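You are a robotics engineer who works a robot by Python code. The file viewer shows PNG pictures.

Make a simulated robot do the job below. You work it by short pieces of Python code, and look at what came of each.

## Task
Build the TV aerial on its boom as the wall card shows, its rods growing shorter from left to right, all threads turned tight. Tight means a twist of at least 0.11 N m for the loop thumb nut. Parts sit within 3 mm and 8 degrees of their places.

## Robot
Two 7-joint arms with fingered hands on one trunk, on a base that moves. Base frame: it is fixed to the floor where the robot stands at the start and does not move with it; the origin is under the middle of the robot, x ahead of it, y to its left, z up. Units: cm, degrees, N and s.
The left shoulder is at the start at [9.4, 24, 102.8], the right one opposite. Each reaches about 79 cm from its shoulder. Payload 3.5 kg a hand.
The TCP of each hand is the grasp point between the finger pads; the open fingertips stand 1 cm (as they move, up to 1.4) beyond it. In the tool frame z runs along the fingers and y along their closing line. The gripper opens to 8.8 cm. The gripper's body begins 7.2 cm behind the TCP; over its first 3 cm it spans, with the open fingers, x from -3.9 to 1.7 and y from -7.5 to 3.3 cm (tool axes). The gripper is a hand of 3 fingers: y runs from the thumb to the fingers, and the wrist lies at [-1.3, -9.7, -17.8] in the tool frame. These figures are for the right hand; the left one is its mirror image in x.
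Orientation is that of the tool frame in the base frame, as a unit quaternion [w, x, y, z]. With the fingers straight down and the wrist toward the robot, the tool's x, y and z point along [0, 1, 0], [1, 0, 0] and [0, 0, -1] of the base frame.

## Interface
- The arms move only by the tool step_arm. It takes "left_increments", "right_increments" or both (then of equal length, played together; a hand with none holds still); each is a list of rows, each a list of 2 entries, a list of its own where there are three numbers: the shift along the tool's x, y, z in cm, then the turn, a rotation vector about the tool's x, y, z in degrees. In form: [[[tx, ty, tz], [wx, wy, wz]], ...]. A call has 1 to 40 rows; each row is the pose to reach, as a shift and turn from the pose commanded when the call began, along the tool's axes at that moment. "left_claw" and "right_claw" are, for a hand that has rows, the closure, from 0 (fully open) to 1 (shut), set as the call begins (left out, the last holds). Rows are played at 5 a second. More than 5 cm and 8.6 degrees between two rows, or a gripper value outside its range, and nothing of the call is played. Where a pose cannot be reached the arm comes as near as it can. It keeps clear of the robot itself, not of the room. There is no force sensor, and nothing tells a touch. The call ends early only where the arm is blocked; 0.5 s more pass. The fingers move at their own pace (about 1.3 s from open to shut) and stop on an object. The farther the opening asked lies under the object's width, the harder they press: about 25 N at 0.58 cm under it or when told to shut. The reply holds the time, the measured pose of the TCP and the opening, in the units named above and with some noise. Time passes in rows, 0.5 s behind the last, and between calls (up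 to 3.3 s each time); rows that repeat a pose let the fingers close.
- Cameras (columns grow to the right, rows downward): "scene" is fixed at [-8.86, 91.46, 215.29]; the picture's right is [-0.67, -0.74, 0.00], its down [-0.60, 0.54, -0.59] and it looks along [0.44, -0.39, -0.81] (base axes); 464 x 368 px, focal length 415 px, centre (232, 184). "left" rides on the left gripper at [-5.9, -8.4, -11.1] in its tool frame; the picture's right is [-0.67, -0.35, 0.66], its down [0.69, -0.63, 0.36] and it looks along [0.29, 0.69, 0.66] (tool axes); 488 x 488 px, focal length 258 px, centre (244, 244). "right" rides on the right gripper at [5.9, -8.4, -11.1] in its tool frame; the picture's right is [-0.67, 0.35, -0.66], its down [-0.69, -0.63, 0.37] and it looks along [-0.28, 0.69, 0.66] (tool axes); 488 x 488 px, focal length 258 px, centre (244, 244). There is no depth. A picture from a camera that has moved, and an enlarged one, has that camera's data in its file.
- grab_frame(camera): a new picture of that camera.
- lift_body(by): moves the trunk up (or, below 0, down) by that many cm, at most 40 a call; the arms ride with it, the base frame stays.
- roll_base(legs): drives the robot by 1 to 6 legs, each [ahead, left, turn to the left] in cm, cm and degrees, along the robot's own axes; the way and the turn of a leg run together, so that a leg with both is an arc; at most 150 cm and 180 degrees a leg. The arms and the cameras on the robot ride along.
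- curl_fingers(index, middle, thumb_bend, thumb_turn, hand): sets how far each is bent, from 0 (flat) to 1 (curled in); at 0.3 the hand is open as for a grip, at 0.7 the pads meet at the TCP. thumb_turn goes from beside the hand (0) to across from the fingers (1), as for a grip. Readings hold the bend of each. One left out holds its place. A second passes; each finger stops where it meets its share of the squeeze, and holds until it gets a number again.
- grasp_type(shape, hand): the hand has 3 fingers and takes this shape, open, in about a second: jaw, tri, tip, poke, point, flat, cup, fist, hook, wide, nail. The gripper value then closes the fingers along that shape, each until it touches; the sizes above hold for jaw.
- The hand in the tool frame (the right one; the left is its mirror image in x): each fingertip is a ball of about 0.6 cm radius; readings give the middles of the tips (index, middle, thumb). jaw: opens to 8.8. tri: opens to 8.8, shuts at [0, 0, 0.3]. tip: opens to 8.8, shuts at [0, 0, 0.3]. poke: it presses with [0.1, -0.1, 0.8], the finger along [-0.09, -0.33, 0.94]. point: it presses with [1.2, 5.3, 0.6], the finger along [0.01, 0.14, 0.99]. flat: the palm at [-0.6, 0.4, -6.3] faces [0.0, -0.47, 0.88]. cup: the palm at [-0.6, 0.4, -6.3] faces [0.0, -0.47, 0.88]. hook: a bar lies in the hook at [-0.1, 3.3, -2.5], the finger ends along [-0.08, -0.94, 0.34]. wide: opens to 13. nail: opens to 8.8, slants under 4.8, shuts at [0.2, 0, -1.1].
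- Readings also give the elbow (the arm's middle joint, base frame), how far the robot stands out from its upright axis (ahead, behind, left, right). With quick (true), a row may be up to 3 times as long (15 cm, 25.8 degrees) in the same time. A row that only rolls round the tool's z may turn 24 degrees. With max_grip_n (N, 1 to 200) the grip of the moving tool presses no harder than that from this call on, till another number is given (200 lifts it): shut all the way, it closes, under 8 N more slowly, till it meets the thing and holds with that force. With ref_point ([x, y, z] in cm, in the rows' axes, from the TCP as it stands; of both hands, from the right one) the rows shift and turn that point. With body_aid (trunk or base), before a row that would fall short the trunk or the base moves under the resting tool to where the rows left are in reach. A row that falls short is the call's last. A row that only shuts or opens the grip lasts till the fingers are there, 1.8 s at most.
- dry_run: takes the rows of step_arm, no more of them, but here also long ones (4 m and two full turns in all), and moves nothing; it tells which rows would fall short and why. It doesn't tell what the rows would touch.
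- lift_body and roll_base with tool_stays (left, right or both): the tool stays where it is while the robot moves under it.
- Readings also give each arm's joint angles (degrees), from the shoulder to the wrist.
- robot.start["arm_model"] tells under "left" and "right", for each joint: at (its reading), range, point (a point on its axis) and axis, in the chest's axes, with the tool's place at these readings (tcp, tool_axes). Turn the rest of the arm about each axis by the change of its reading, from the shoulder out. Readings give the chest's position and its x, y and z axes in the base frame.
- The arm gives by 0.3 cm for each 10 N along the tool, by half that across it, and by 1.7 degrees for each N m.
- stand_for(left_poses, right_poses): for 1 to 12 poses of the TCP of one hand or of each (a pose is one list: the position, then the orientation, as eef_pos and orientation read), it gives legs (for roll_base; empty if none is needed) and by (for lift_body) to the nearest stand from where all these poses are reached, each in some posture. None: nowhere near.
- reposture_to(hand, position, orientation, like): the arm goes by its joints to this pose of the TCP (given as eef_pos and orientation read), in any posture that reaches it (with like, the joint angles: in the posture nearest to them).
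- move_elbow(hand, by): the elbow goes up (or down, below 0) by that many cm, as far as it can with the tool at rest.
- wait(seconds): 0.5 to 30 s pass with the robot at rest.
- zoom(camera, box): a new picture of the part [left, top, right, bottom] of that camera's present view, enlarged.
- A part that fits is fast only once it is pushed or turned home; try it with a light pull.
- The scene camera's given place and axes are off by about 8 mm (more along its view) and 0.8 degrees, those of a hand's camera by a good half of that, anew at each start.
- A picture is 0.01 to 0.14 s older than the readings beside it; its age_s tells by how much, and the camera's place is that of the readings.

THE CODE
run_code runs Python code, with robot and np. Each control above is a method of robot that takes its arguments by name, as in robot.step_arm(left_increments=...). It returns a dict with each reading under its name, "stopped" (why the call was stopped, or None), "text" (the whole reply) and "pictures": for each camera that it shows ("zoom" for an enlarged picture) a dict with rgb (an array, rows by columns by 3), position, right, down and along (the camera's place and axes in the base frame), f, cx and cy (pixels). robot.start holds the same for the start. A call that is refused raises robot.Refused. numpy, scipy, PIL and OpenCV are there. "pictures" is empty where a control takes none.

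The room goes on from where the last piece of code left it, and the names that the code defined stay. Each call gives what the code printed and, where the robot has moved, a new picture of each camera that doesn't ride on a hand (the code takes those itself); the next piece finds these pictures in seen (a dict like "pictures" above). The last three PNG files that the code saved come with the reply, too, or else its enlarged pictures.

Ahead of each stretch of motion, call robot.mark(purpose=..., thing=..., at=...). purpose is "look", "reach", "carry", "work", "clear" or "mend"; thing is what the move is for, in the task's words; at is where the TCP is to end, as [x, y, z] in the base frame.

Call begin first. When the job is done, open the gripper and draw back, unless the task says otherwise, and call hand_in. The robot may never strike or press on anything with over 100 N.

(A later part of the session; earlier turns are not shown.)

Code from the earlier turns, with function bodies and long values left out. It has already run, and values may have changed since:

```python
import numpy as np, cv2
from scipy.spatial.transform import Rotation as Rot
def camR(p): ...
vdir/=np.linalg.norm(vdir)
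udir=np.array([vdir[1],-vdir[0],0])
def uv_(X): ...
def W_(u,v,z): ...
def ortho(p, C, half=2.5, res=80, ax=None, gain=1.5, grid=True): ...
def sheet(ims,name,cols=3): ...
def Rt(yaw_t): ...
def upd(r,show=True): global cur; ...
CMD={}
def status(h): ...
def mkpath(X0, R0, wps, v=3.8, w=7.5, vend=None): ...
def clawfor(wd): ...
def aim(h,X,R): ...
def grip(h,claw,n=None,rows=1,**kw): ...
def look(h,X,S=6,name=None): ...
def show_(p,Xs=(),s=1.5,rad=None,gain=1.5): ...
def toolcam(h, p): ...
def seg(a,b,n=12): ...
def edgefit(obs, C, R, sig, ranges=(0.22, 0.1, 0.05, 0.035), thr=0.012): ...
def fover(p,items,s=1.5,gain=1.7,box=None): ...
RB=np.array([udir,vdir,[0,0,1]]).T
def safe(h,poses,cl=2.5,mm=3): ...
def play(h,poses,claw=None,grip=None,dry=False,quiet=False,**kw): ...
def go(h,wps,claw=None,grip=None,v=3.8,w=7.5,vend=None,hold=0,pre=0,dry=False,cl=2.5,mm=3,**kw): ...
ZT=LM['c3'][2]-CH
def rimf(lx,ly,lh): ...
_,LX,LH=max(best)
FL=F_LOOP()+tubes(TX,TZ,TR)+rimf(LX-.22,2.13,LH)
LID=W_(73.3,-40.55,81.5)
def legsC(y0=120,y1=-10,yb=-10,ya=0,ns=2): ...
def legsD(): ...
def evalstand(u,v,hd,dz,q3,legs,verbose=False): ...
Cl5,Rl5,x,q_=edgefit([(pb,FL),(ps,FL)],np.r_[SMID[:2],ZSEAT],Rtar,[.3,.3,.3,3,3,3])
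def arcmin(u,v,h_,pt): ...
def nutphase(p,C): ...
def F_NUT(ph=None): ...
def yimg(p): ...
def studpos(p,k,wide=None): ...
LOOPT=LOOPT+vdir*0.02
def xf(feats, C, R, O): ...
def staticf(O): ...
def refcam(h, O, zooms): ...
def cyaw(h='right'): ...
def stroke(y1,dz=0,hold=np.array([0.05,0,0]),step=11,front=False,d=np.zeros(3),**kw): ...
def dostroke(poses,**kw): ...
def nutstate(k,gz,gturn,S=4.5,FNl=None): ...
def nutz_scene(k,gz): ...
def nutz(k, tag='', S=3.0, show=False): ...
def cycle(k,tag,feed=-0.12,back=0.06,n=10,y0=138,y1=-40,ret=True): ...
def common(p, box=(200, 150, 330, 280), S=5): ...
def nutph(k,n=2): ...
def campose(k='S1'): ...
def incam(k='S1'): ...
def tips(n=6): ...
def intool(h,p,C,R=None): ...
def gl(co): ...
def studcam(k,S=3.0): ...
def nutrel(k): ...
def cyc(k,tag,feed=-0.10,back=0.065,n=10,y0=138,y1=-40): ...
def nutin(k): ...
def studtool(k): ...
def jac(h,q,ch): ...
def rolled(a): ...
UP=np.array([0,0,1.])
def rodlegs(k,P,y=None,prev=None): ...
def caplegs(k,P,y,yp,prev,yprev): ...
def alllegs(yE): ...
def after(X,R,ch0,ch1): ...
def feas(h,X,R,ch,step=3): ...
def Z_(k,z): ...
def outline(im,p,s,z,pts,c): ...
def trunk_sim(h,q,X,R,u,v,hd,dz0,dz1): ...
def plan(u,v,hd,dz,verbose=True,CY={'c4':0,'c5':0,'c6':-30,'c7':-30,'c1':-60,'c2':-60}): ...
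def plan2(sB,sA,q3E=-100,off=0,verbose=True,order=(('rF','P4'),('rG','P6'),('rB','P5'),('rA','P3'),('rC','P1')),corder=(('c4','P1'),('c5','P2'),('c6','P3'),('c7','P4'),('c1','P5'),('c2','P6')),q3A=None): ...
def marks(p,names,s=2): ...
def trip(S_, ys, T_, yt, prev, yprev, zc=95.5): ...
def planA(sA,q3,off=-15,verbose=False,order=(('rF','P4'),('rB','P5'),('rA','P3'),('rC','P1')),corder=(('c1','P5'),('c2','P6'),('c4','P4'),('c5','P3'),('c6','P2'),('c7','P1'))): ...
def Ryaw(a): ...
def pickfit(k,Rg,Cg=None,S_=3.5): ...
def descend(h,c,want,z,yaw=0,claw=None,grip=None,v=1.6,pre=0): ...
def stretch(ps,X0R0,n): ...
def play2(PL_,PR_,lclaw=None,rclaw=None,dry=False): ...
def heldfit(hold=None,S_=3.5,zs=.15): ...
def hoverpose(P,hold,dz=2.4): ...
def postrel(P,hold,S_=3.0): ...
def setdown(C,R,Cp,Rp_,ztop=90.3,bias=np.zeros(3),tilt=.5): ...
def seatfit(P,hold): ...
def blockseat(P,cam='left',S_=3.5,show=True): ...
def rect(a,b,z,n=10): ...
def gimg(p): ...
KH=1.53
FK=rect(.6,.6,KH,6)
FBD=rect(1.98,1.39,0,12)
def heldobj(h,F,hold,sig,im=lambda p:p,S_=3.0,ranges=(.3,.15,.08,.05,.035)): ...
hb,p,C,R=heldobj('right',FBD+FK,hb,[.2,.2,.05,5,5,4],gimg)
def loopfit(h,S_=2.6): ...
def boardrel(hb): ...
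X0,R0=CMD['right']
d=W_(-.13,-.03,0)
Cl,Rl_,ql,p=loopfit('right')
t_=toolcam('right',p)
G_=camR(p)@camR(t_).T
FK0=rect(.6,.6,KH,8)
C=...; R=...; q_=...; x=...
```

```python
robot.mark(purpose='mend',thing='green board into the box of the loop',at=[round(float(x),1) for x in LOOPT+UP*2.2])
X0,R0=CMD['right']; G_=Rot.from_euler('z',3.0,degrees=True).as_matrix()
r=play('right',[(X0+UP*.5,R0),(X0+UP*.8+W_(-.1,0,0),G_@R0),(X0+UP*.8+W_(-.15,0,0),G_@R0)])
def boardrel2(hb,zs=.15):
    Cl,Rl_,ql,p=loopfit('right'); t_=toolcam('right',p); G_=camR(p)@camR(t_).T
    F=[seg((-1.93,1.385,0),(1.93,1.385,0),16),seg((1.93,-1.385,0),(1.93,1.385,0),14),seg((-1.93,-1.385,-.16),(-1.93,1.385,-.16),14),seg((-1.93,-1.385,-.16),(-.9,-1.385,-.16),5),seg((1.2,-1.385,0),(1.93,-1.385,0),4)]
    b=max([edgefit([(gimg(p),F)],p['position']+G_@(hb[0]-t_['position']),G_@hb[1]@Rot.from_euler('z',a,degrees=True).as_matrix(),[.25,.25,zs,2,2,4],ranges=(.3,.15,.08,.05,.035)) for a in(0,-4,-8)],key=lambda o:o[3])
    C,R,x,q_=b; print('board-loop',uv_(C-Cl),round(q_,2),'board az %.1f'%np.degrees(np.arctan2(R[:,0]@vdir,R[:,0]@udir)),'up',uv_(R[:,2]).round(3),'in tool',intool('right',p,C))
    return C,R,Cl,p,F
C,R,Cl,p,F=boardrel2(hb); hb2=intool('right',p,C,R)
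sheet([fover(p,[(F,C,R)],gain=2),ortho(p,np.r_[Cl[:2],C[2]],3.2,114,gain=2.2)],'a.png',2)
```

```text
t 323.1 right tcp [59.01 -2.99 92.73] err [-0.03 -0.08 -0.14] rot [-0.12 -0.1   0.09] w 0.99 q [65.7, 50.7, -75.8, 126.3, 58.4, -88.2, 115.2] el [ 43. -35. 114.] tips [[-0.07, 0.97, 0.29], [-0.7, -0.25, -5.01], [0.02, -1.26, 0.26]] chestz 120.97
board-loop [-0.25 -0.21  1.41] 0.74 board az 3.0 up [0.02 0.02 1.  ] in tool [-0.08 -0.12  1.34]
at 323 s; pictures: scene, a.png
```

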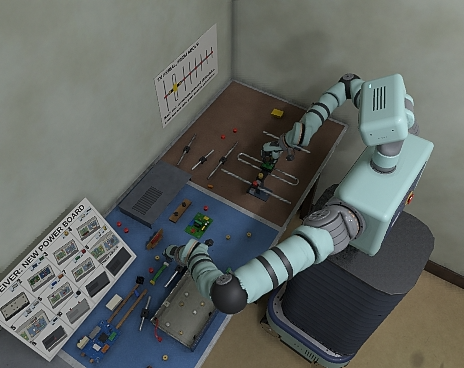

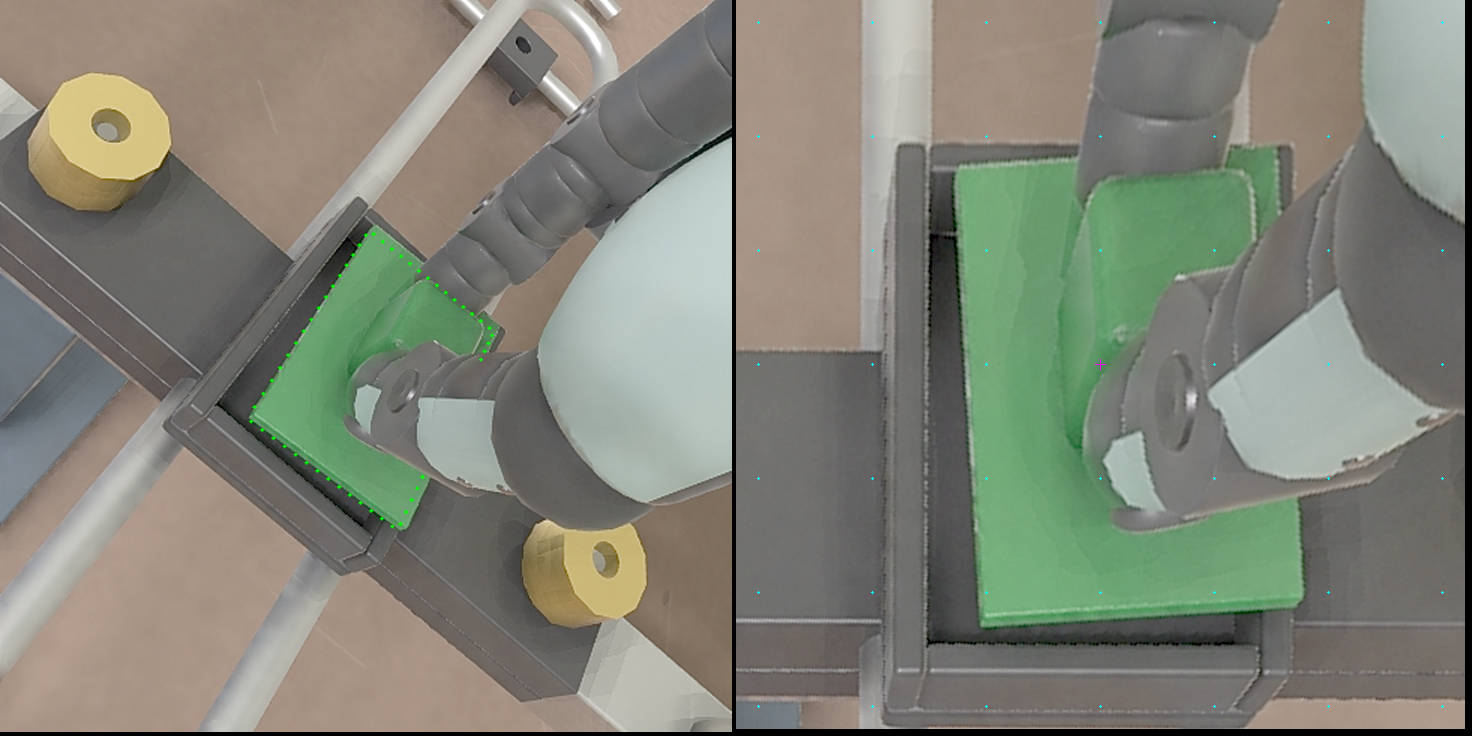

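```python
X0,R0=CMD['right']; G_=Rot.from_euler('z',-3.0,degrees=True).as_matrix(); piv=R0@hb2[0]; d=W_(.2,.19,.12)+piv-G_@piv
r=play('right',[(X0+d*[.6,.6,1],G_@R0),(X0+d,G_@R0)])
C,R,Cl,p,F=boardrel2(hb2,.08); hb2=intool('right',p,C,R)
sheet([ortho(p,Cl+UP*LH,3.2,114,gain=2.2),ortho(p,np.r_[Cl[:2],C[2]],3.2,114,gain=2.2)],'a.png',2)
```

```text
t 323.8 right tcp [59.2  -2.75 92.95] err [-0.03 -0.02 -0.04] rot [-0.16 -0.21  0.05] w 0.99 q [66.9, 49.4, -76.5, 125.9, 59.7, -91.5, 120.0] el [ 44. -34. 114.] tips [[-0.07, 0.97, 0.29], [-0.7, -0.25, -5.01], [-0.03, -1.26, 0.19]] chestz 121.01
board-loop [0.09 0.08 1.56] 0.74 board az 0.2 up [0.04 0.04 1.  ] in tool [-0.08 -0.13  1.32]
at 324 s; pictures: scene, a.png
```

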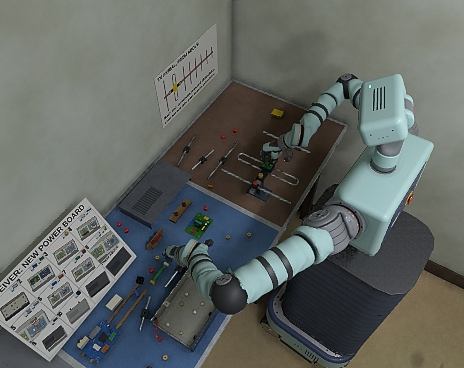

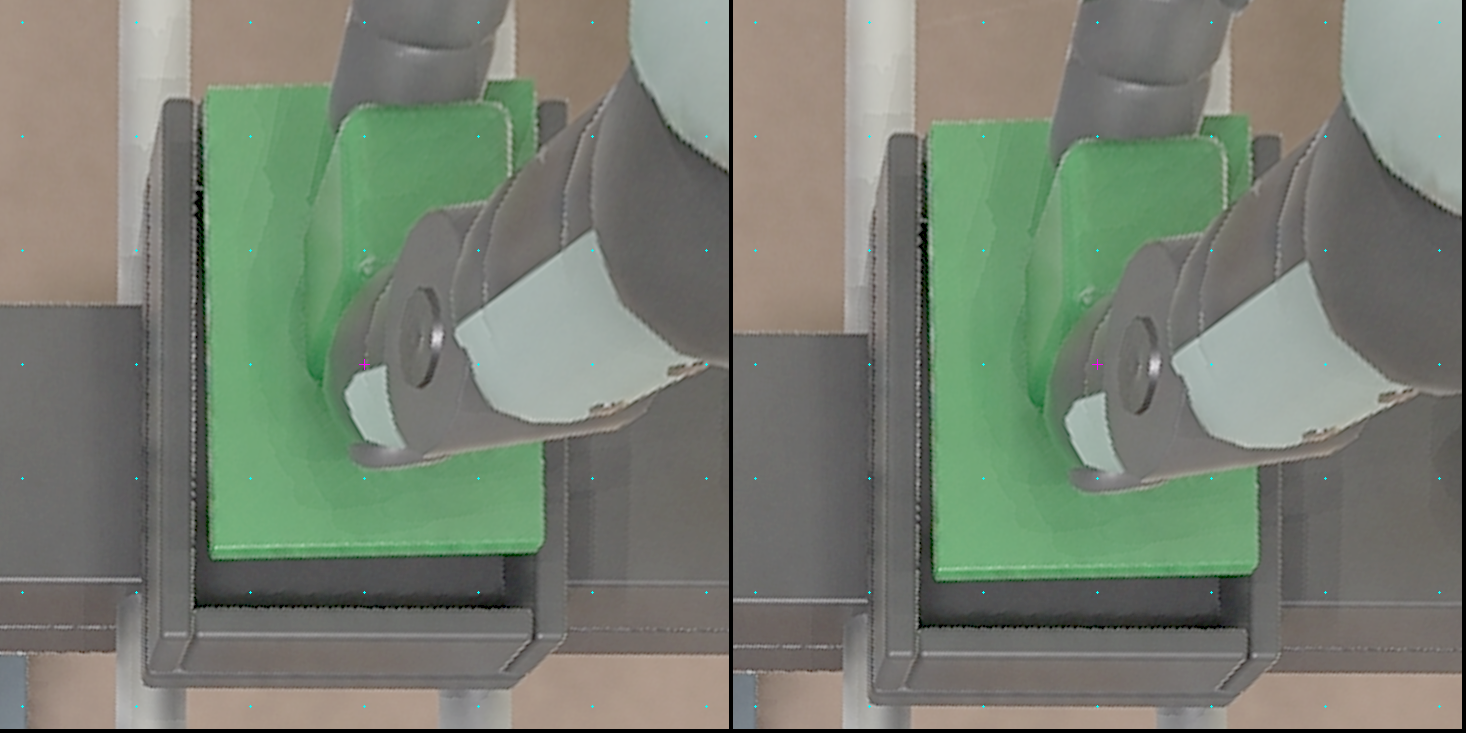

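```python
robot.mark(purpose='carry',thing='green board into the box of the loop',at=[round(float(x),1) for x in LOOPT+UP*1.7])
X0,R0=CMD['right']; G_=Rot.from_euler('z',-.5,degrees=True).as_matrix(); d=W_(-.14,-.06,0)
r=play('right',[(X0+d,G_@R0),(X0+d-UP*.25,G_@R0),(X0+d-UP*.55,G_@R0)])
Cl,Rl_,ql,p=loopfit('right')
sheet([show_(p,s=1.5,gain=2),ortho(p,Cl+UP*LH,3.2,114,gain=2.2)],'a.png',2)
```

```text
t 324.7 right tcp [59.06 -3.05 92.41] err [-0.03 -0.27 -0.03] rot [ 0.12 -0.26  0.14] w 0.99 q [66.2, 49.1, -76.9, 125.7, 58.9, -91.8, 120.6] el [ 44. -35. 114.] tips [[-0.07, 0.97, 0.29], [-0.7, -0.25, -5.01], [-0.03, -1.26, 0.19]] chestz 121.01
at 325 s; pictures: scene, a.png
```

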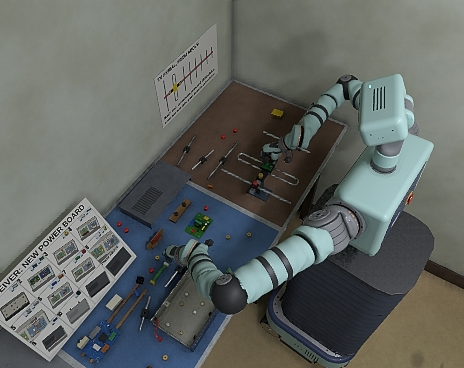

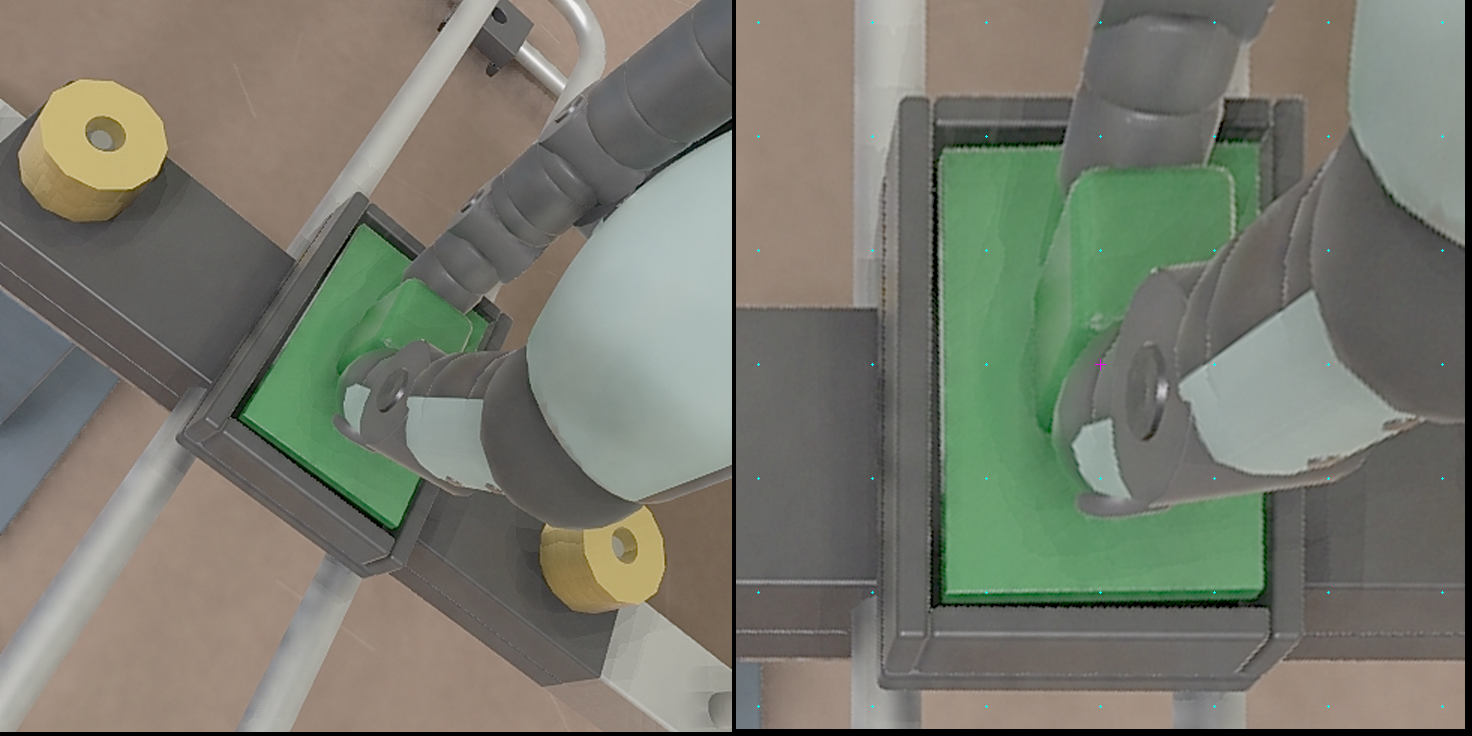

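```python
X0,R0=CMD['right']
r=play('right',[(X0-UP*z,R0) for z in(.3,.55,.75)]); print(r['chest axes'][2])
Cl,Rl_,ql,p=loopfit('right'); i0=ortho(p,Cl+UP*LH,3.2,114,gain=2.2)
sheet([show_(p,s=1.5,gain=2),i0],'a.png',2)
```

```text
t 325.6 right tcp [59.13 -2.87 91.86] err [ 0.04 -0.09  0.17] rot [-0.29 -0.23  0.03] w 0.99 q [65.4, 48.8, -77.2, 125.1, 57.6, -91.1, 120.3] el [ 44. -34. 114.] tips [[0.07, 1.09, 0.29], [-0.7, -0.25, -5.01], [-0.03, -1.26, 0.19]] chestz 120.95
[0.0773, 0.017, 0.9969]
at 326 s; pictures: scene, a.png
```

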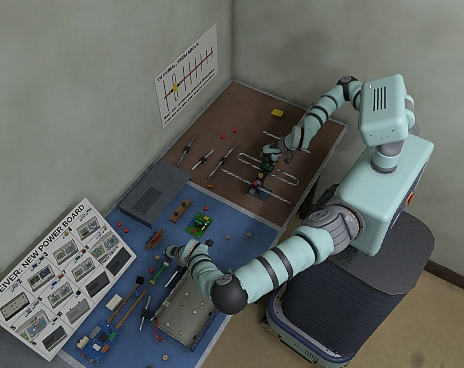

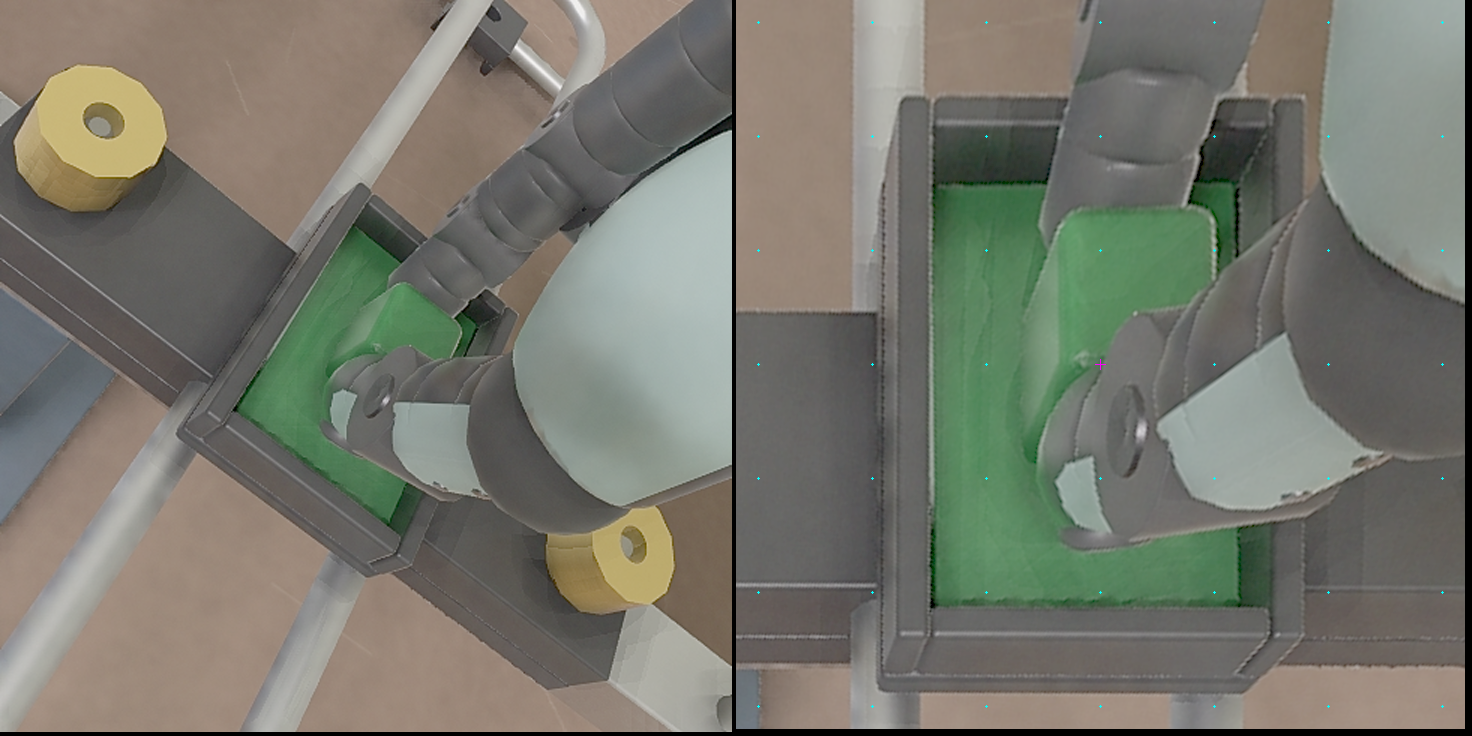

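```python
X0,R0=CMD['right']
robot.mark(purpose='clear',thing='green board',at=[round(float(x),1) for x in X0+UP*4])
r=play('right',[(X0+UP*.15,R0)]*2,claw=clawfor(1.9))
Cl,Rl_,ql,p=loopfit('right'); i0=ortho(p,Cl+UP*LH,3.2,114,gain=2.2)
ps=look('scene',LID,6); sheet([i0,ortho(ps,LID,4,91,gain=1.6),show_(ps,s=1.5,gain=1.6)],'a.png',2)
X0,R0=CMD['right']; Rl=Rt(5)
wp=[(X0+UP*4,R0,2),(W_(69,-30,96),Rl,6),(W_(73,-40.3,93),Rl,3),(W_(73.3,-40.5,86),Rl,0)]
print(go('right',wp,dry=True))
```

```text
t 326.4 right tcp [59.07 -2.91 91.81] err [-0.01 -0.12 -0.03] rot [-0.03 -0.28 -0.03] w 1.49 q [65.4, 48.8, -77.2, 125.3, 57.7, -91.3, 120.4] el [ 44. -34. 114.] tips [[0.1, 1.36, 0.31], [-0.7, -0.25, -5.01], [0.01, -1.52, 0.31]] chestz 121.02
(15, 'pred q [56, 64, -69, 61, 102, -35, 4] m17 cl3.2 dq13 el[ 37. -41. 115.]', 'every row is in reach')
at 326 s; pictures: scene, a.png
```

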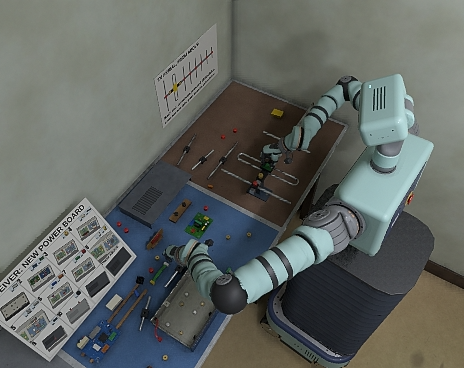

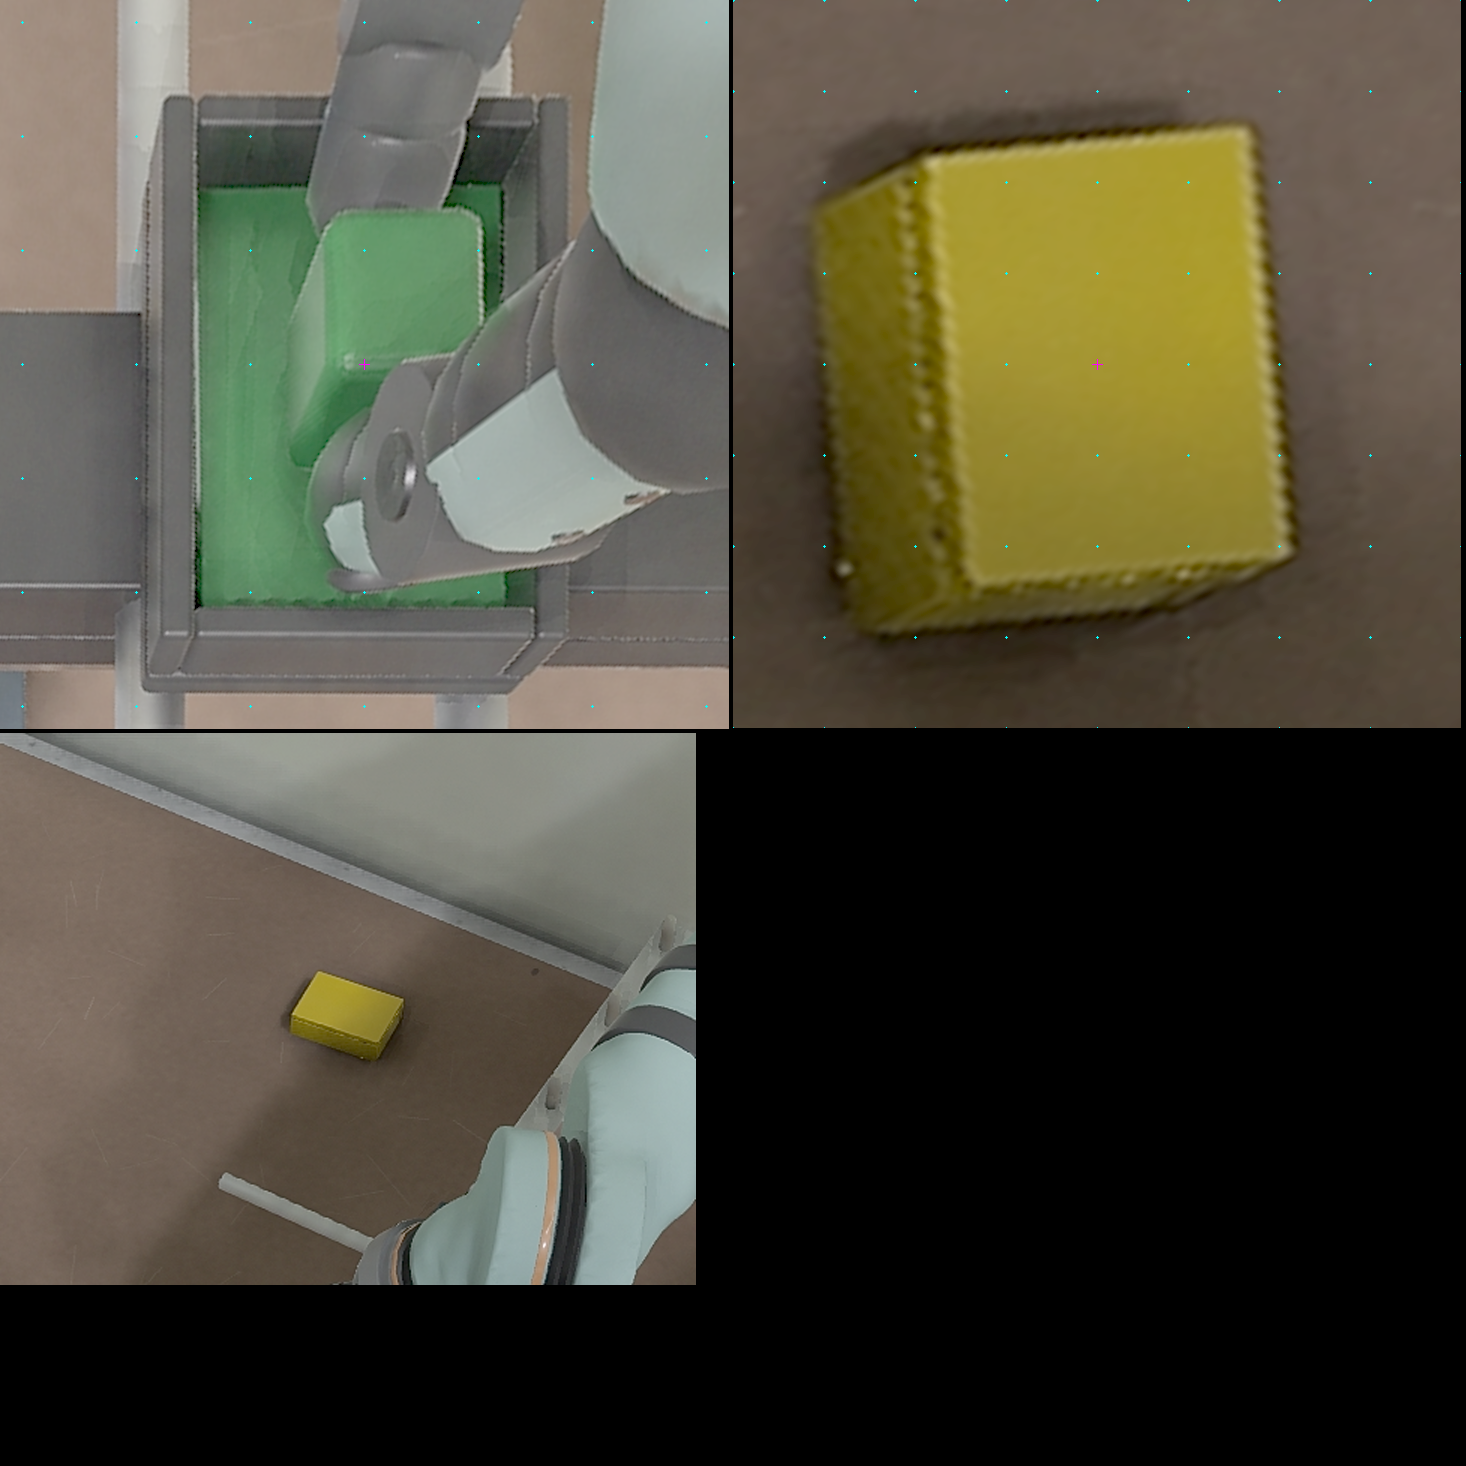

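```python
wp=[(X0+UP*4,R0,2),(W_(69,-30,96),Rl,6),(W_(73,-40.3,93),Rl,3),(W_(73.4,-40.5,85.5),Rl,0)]
robot.mark(purpose='reach',thing='yellow lid',at=[round(float(x),1) for x in LID])
poses=mkpath(X0,R0,wp); print(safe('right',poses))
r=play('right',poses)
r=upd(robot.grasp_type(shape='jaw',hand='right'),False); status('right')
p=look('right',LID,2.8)
FLID=rect(2.35,1.73,0,12)
best=max([(edgefit([(yimg(p),FLID)],W_(73.35,-40.6,z),Ryaw(5),[.4,.4,.01,.1,.1,3],ranges=(.3,.15,.08,.05,.035)),z) for z in(81.5,81.7,81.9)],key=lambda o:o[0][3]); (C,R,x,q_),z=best; print(uv_(C),q_,x)
sheet([fover(p,[(FLID,C,R)],gain=1.6),ortho(p,C,4,91,gain=1.6)],'a.png',2)
```

```text
pred q [56, 63, -69, 60, 102, -35, 3] m17 cl3.2 dq13 el[ 37. -40. 114.]
t 330.4 right tcp [ 73.45 -40.64  85.4 ] err [ 0.05 -0.14 -0.1 ] rot [-0.16 -0.03 -0.1 ] w 1.86 q [55.9, 64.4, -69.6, 61.2, 102.8, -34.6, 2.6] el [ 37. -40. 115.] tips [[0.07, 1.49, 0.5], [-0.69, -0.41, -3.96], [0.0, -1.54, 0.2]] chestz 120.86
t 331.3 right tcp [ 73.46 -40.61  85.41] err [ 0.06 -0.11 -0.09] rot [-0.19  0.13 -0.1 ] w 8.39 q [55.9, 64.4, -69.6, 61.2, 102.8, -34.7, 2.6] el [ 37. -40. 115.] tips [[0.34, 4.79, 0.3], [-0.92, 4.49, 0.4], [0.01, -4.95, 0.21]] chestz 120.86
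[ 73.17 -40.36  81.9 ] 0.8125 [-0.15  0.25  0.   -0.02 -0.02  0.81]
at 331 s; pictures: scene, a.png
```

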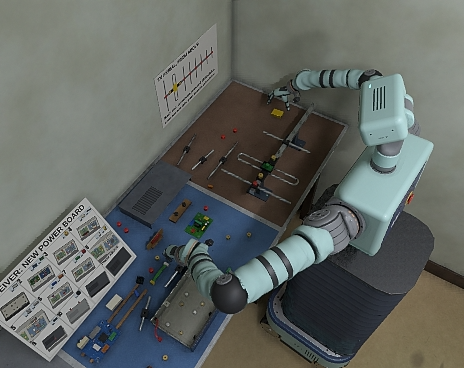

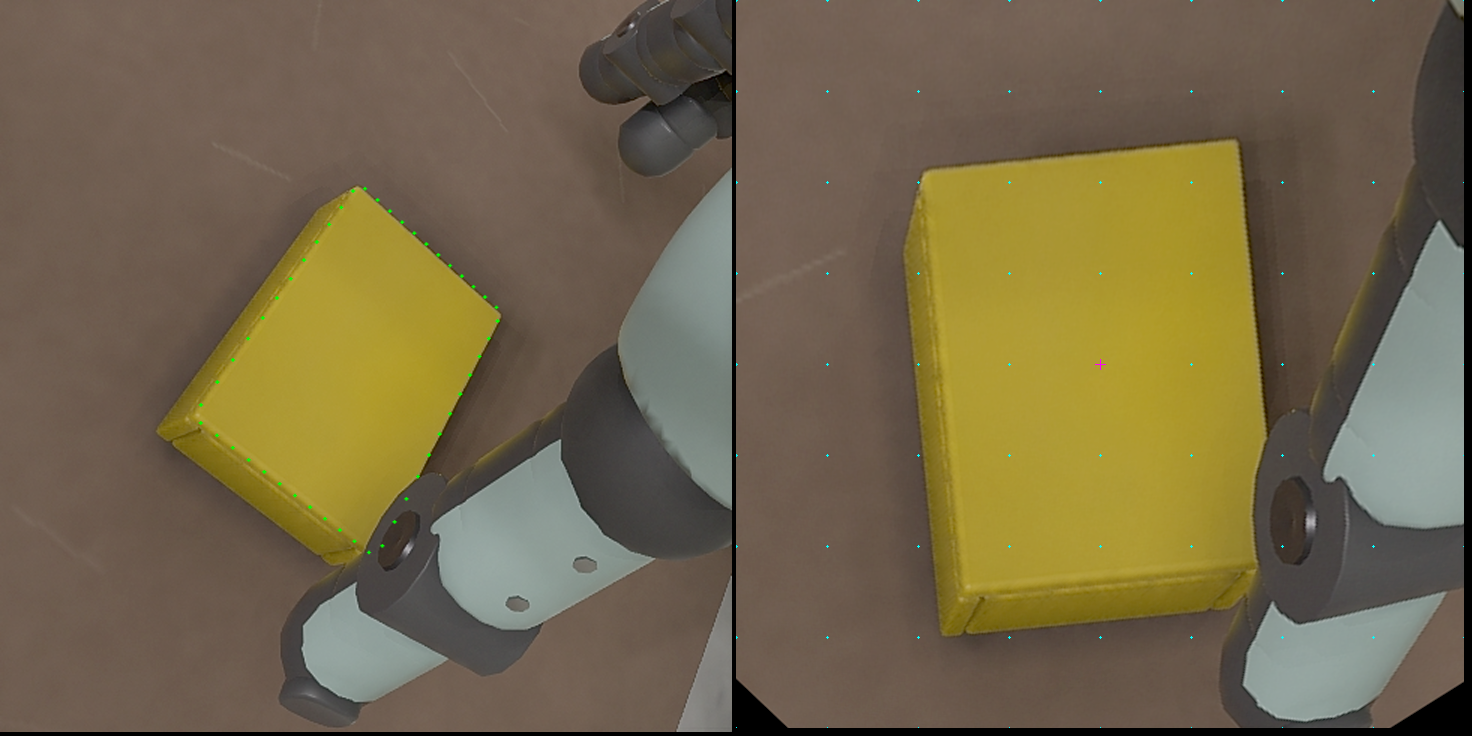

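```python
LA,LB,LHH=2.36,1.76,1.28
FLID=[seg((LA,-LB,0),(LA,LB,0),14),seg((-LA,-LB,0),(LA,-LB,0),16),seg((-LA,LB,-LHH),(LA,LB,-LHH),16),seg((-LA,-LB,-LHH),(-LA,LB,-LHH),14)]
def ymask(p):
    a=np.asarray(p['rgb']).astype(np.float32); m=np.clip(((a[...,0]+a[...,1])/(2*a[...,2]+8)-1.6)/0.6,0,1)*np.clip((a[...,1]/(a[...,0]+4)-.6)/.1,0,1)
    q=dict(p); q['rgb']=np.repeat((20+m*200)[...,None],3,-1); return q
Cd,Rd,x,q_=edgefit([(ymask(p),FLID)],W_(73.3,-40.5,ZT+LHH),Ryaw(5.8),[.3,.3,.01,.1,.1,3],ranges=(.3,.15,.08,.05,.035)); i0=fover(p,[(FLID,Cd,Rd)],gain=1.6)
c,Rl=intool('right',p,Cd,Rd); yaw=np.degrees(np.arctan2(-Rl[0,0],Rl[1,0])); print(uv_(Cd),q_,x.round(2),c,yaw)
r=descend('right',c,(-0.08,0),81.36,yaw,claw=clawfor(6.0),grip=10,v=1.4)
p=look('right',Cd,2.6)
Cd,Rd,x,q_=edgefit([(ymask(p),FLID)],Cd,Rd,[.3,.3,.01,.1,.1,3],ranges=(.3,.15,.08,.05,.035)); c,Rl=intool('right',p,Cd,Rd); print(uv_(Cd),q_,c,np.degrees(np.arctan2(-Rl[0,0],Rl[1,0])))
sheet([i0,fover(p,[(FLID,Cd,Rd)],gain=1.6)],'a.png',2)
```

```text
[ 73.3  -40.43  81.56] 0.5 [ 0.01  0.07  0.    0.   -0.01 -0.11] [ 0.1  -0.08  4.07] -0.5387754361610707
t 332.8 right tcp [ 73.29 -40.48  81.5 ] err [-0.02 -0.15  0.14] rot [-0.03  0.16 -0.04] w 6.22 q [52.3, 58.7, -67.0, 53.9, 104.9, -32.5, -5.5] el [ 38. -40. 112.] tips [[0.59, 3.44, 0.47], [-0.89, 3.62, 0.32], [-0.06, -3.67, 0.27]] chestz 120.86
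[ 73.35 -40.59  81.56] 0.55 [-0.02  0.1  -0.06] -0.1722559816864387
at 333 s; pictures: scene, a.png
```

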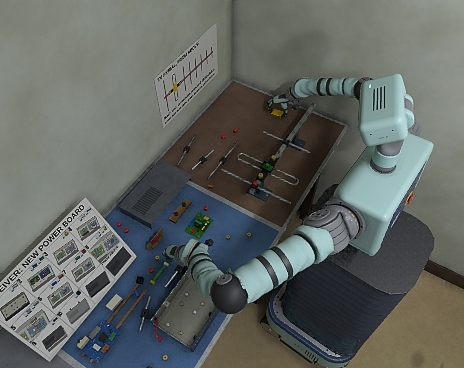

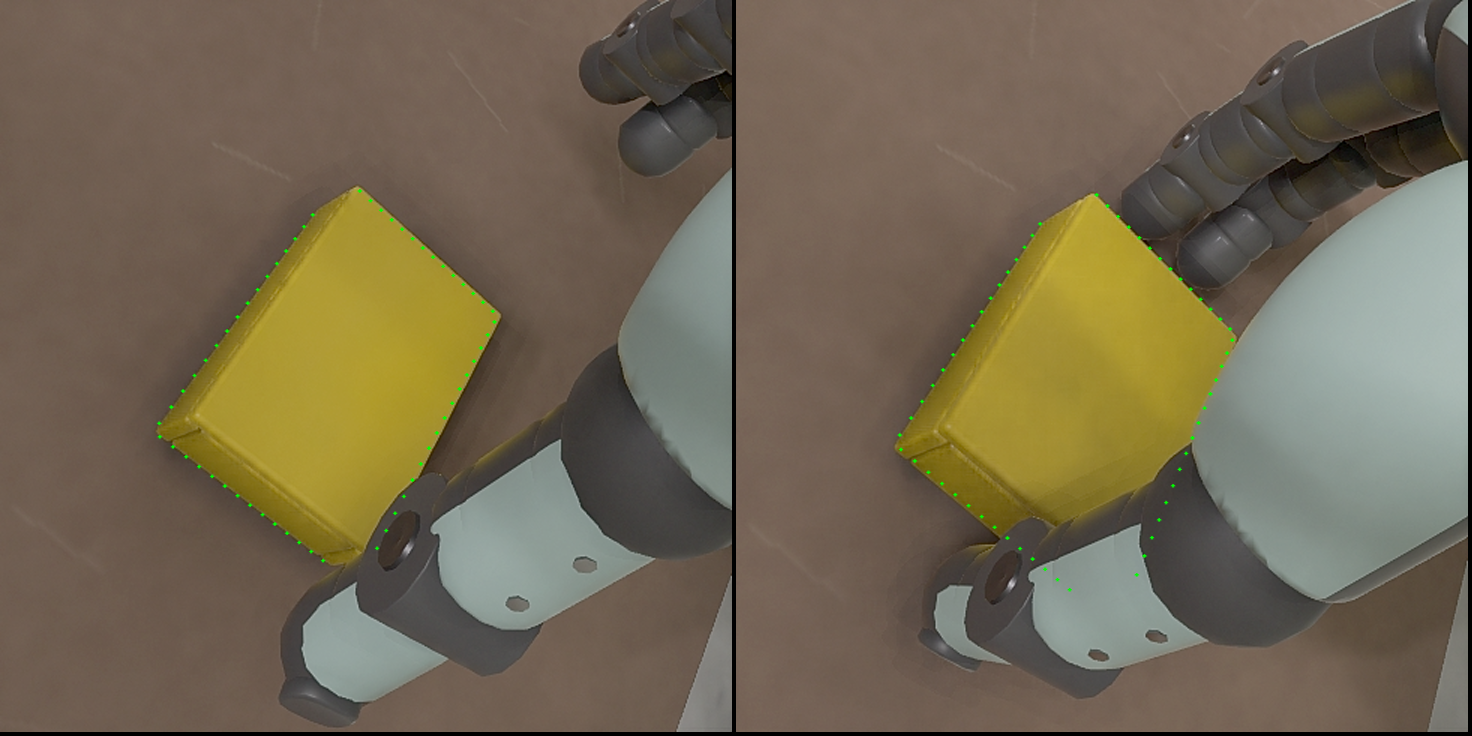

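```python
def flid(a,b,h_): return [seg((a,-b,0),(a,b,0),14),seg((-a*.2,-b,0),(a,-b,0),12),seg((-a,b,-h_),(a,b,-h_),16),seg((-a,-b*.1,-h_),(-a,b,-h_),10),seg((-a,b,0),(a,b,0),14),seg((-a,-b*.1,0),(-a,b,0),8)]
res_=[(edgefit([(p,flid(a,b,h_))],Cd+UP*(h_-LHH),Rd,[.2,.2,.01,.1,.1,2],ranges=(.12,.06,.035,.02))[3],a,b,h_) for a in(2.32,2.36,2.4) for b in(1.73,1.77,1.81) for h_ in(1.15,1.22,1.29)]
res_.sort(reverse=True); print(res_[:5]); _,LA,LB,LHH=res_[0]; FLID=flid(LA,LB,LHH)
Cd,Rd,x,q_=edgefit([(p,FLID)],np.r_[Cd[:2],ZT+LHH],Rd,[.2,.2,.01,.1,.1,2],ranges=(.12,.06,.035,.02)); hl=intool('right',p,Cd,Rd)
r=grip('right',1.0,10,rows=1)
hl,p,C,R=heldobj('right',FLID,hl,[.2,.2,.03,1,1,3],S_=2.6,ranges=(.25,.12,.06,.035)); i0=fover(p,[(FLID,C,R)],gain=1.6)
X0,R0=CMD['right']; az=np.degrees(np.arctan2(R[:,0]@vdir,R[:,0]@udir)); RT=Rot.from_euler('z',-az-.2,degrees=True).as_matrix()@R0
HT=aim('right',LOOPT+UP*(LH+LHH+1.5)-RT@hl[0],RT)
wp=[(X0+UP*12.5,R0,3.5),(HT[0]+UP*2+W_(2,-6,0),RT,3),(HT[0],HT[1],0)]
print(go('right',wp,dry=True,v=3.5))
robot.mark(purpose='carry',thing='yellow lid onto the box of the loop',at=[round(float(x),1) for x in LOOPT+UP*2.2])
r=go('right',wp,v=3.5)
hl,p,C,R=heldobj('right',FLID,hl,[.2,.2,.05,3,3,3],S_=2.6,ranges=(.25,.12,.06,.035))
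sheet([i0,fover(p,[(FLID,C,R),(FL,LOOPT,Rl5)],gain=1.6)],'a.png',2)
```

```text
[(np.float64(0.8783783783783784), 2.36, 1.73, 1.29), (np.float64(0.8513513513513513), 2.36, 1.77, 1.29), (np.float64(0.8378378378378378), 2.4, 1.73, 1.22), (np.float64(0.8243243243243243), 2.36, 1.81, 1.29), (np.float64(0.7972972972972973), 2.4, 1.77, 1.22)]
t 334.1 right tcp [ 73.28 -40.5   81.52] err [-0.03 -0.17  0.16] rot [-0.1   0.06 -0.04] w 4.57 q [52.4, 58.7, -67.1, 53.9, 104.8, -32.4, -5.4] el [ 38. -40. 112.] tips [[0.49, 2.52, 0.38], [-0.86, 2.57, 0.42], [-0.04, -3.3, 0.3]] chestz 120.86
held [ 0.02  0.12 -0.08] change [ 0.07  0.04  0.01 -0.08 -0.7  -0.52] q 0.66 up axis [-0.01  0.    1.  ]
(17, 'pred q [73, 46, -80, 126, 67, -101, 125] m17 cl3.3 dq13 el[ 46. -32. 116.]', 'every row is in reach')
t 338.6 right tcp [58.92 -2.96 94.04] err [ 0.11 -0.21 -0.06] rot [ 0.21 -0.3  -0.33] w 4.07 q [73.1, 46.8, -79.6, 126.5, 67.6, -101.6, 124.6] el [ 46. -33. 116.] tips [[0.51, 2.45, 0.27], [-0.93, 2.32, 0.46], [-0.02, -3.1, 0.33]] chestz 120.85
held [ 0.05  0.18 -0.11] change [ 0.06  0.03  0.03  1.62 -1.1   0.07] q 0.61 up axis [-0.03 -0.02  1.  ]
at 339 s; pictures: scene, a.png
```

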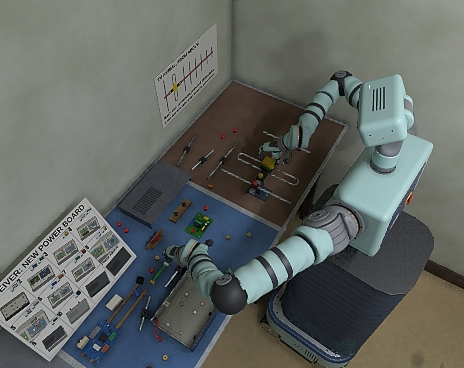

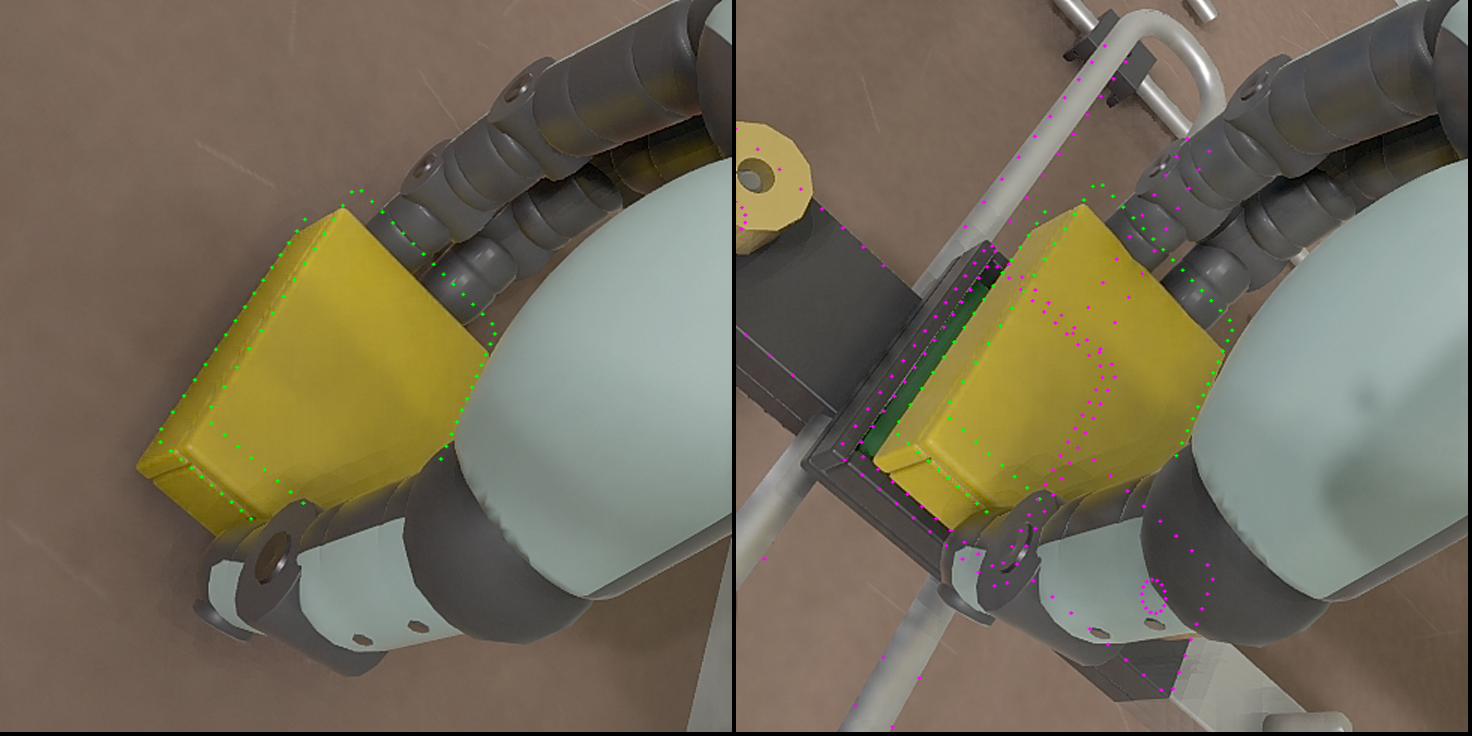

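```python
def lidrel(hl,zs=.03):
    Cl,Rl_,ql,p=loopfit('right',2.4); t_=toolcam('right',p); G_=camR(p)@camR(t_).T
    b=max([edgefit([(p,FLID)],p['position']+G_@(hl[0]+[0,dy,0]-t_['position']),G_@hl[1],[.15,.15,zs,2,2,3],ranges=(.2,.1,.05,.03)) for dy in(0,-.2,-.4,-.6)],key=lambda o:o[3]); C,R,x,q_=b
    bot=C-R[:,2]*LHH; print('loop',uv_(Cl),round(ql,2),'lid bottom - rim',uv_(bot-Cl-UP*LH),round(q_,2),'az %.1f'%np.degrees(np.arctan2(R[:,0]@vdir,R[:,0]@udir)),'loop az %.1f'%np.degrees(np.arctan2(-Rl_[:,1]@vdir,-Rl_[:,1]@udir)),'up',uv_(R[:,2]).round(3),'in tool',intool('right',p,C))
    return intool('right',p,C,R),C,R,Cl,p
hl=(np.array([0.0,0.1,-0.06]),Rt(0).T@RB)
hl,C,R,Cl,p=lidrel(hl)
pz=look('right',C+R@np.array([-LA,LB*.5,-LHH]),6)
sheet([fover(p,[(FLID,C,R),(FL,Cl,Rl5)],gain=1.8),show_(pz,s=1.5,gain=1.8)],'a.png',2)
```

```text
loop [58.9  -2.77 90.32] 0.37 lid bottom - rim [-0.54 -0.06  1.65] 0.81 az -0.2 loop az -0.3 up [-0.   -0.02  1.  ] in tool [ 0.05 -0.32 -0.08]
at 339 s; pictures: a.png
```

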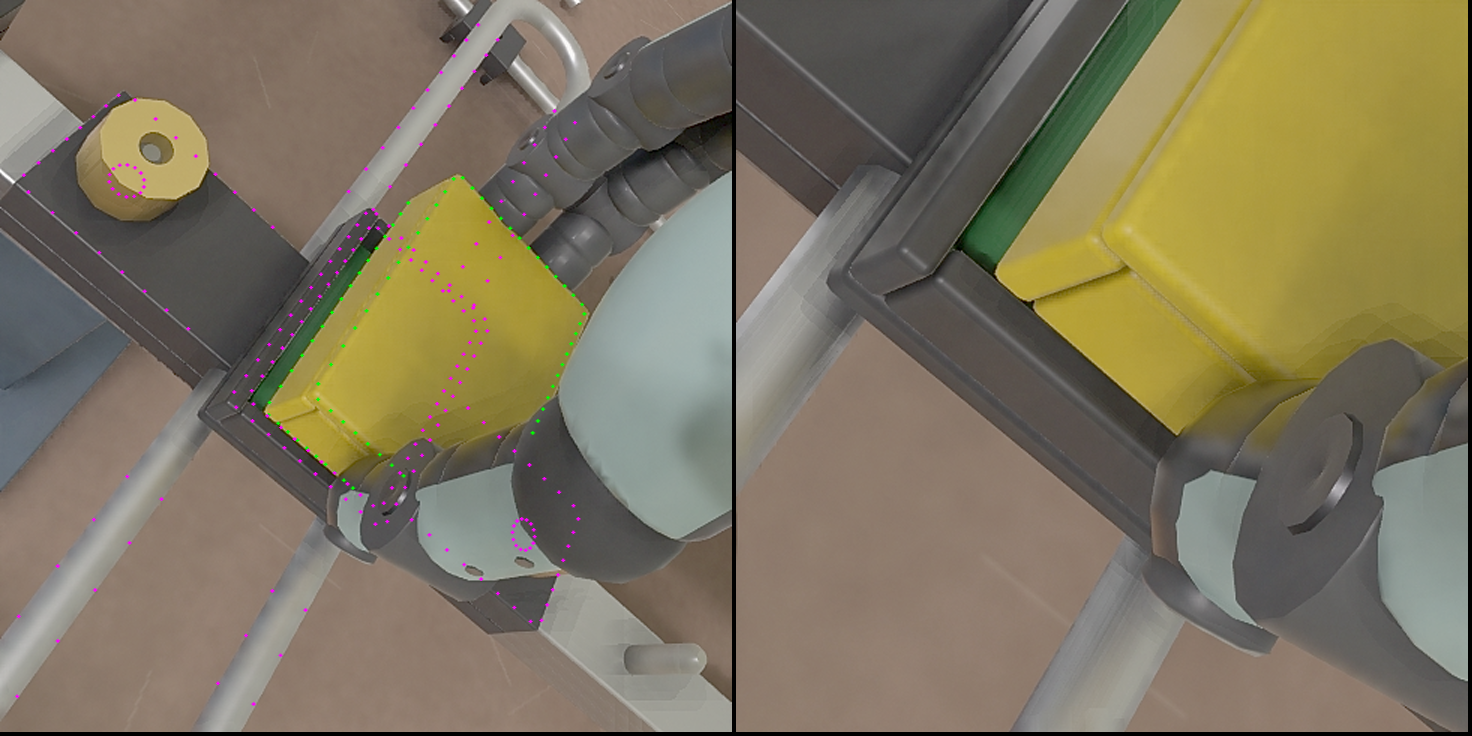

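```python
X0,R0=CMD['right']; d=W_(.48,.05,0)
r=go('right',[(X0+d-UP*.6,R0,.3),(X0+d-UP*1.3,R0,0)],v=.9)
hl,C,R,Cl,p=lidrel(hl)
pz=look('right',C+R@np.array([-LA*.7,LB*.7,-LHH]),5)
sheet([ortho(p,Cl+UP*LH,3.2,114,gain=2),show_(pz,s=1.5,gain=1.8)],'a.png',2)
```

```text
t 339.7 right tcp [59.3  -2.86 92.73] err [ 0.01 -0.15 -0.07] rot [-0.16 -0.02  0.17] w 4.07 q [71.5, 45.7, -80.2, 124.3, 64.7, -100.3, 124.0] el [ 46. -32. 115.] tips [[0.51, 2.45, 0.27], [-0.93, 2.32, 0.46], [-0.02, -3.1, 0.33]] chestz 120.85
loop [58.88 -2.76 90.23] 0.34 lid bottom - rim [-0.02  0.07  0.3 ] 0.8 az -0.8 loop az -0.3 up [-0.   -0.02  1.  ] in tool [ 0.06 -0.34 -0.11]
at 340 s; pictures: scene, a.png
```

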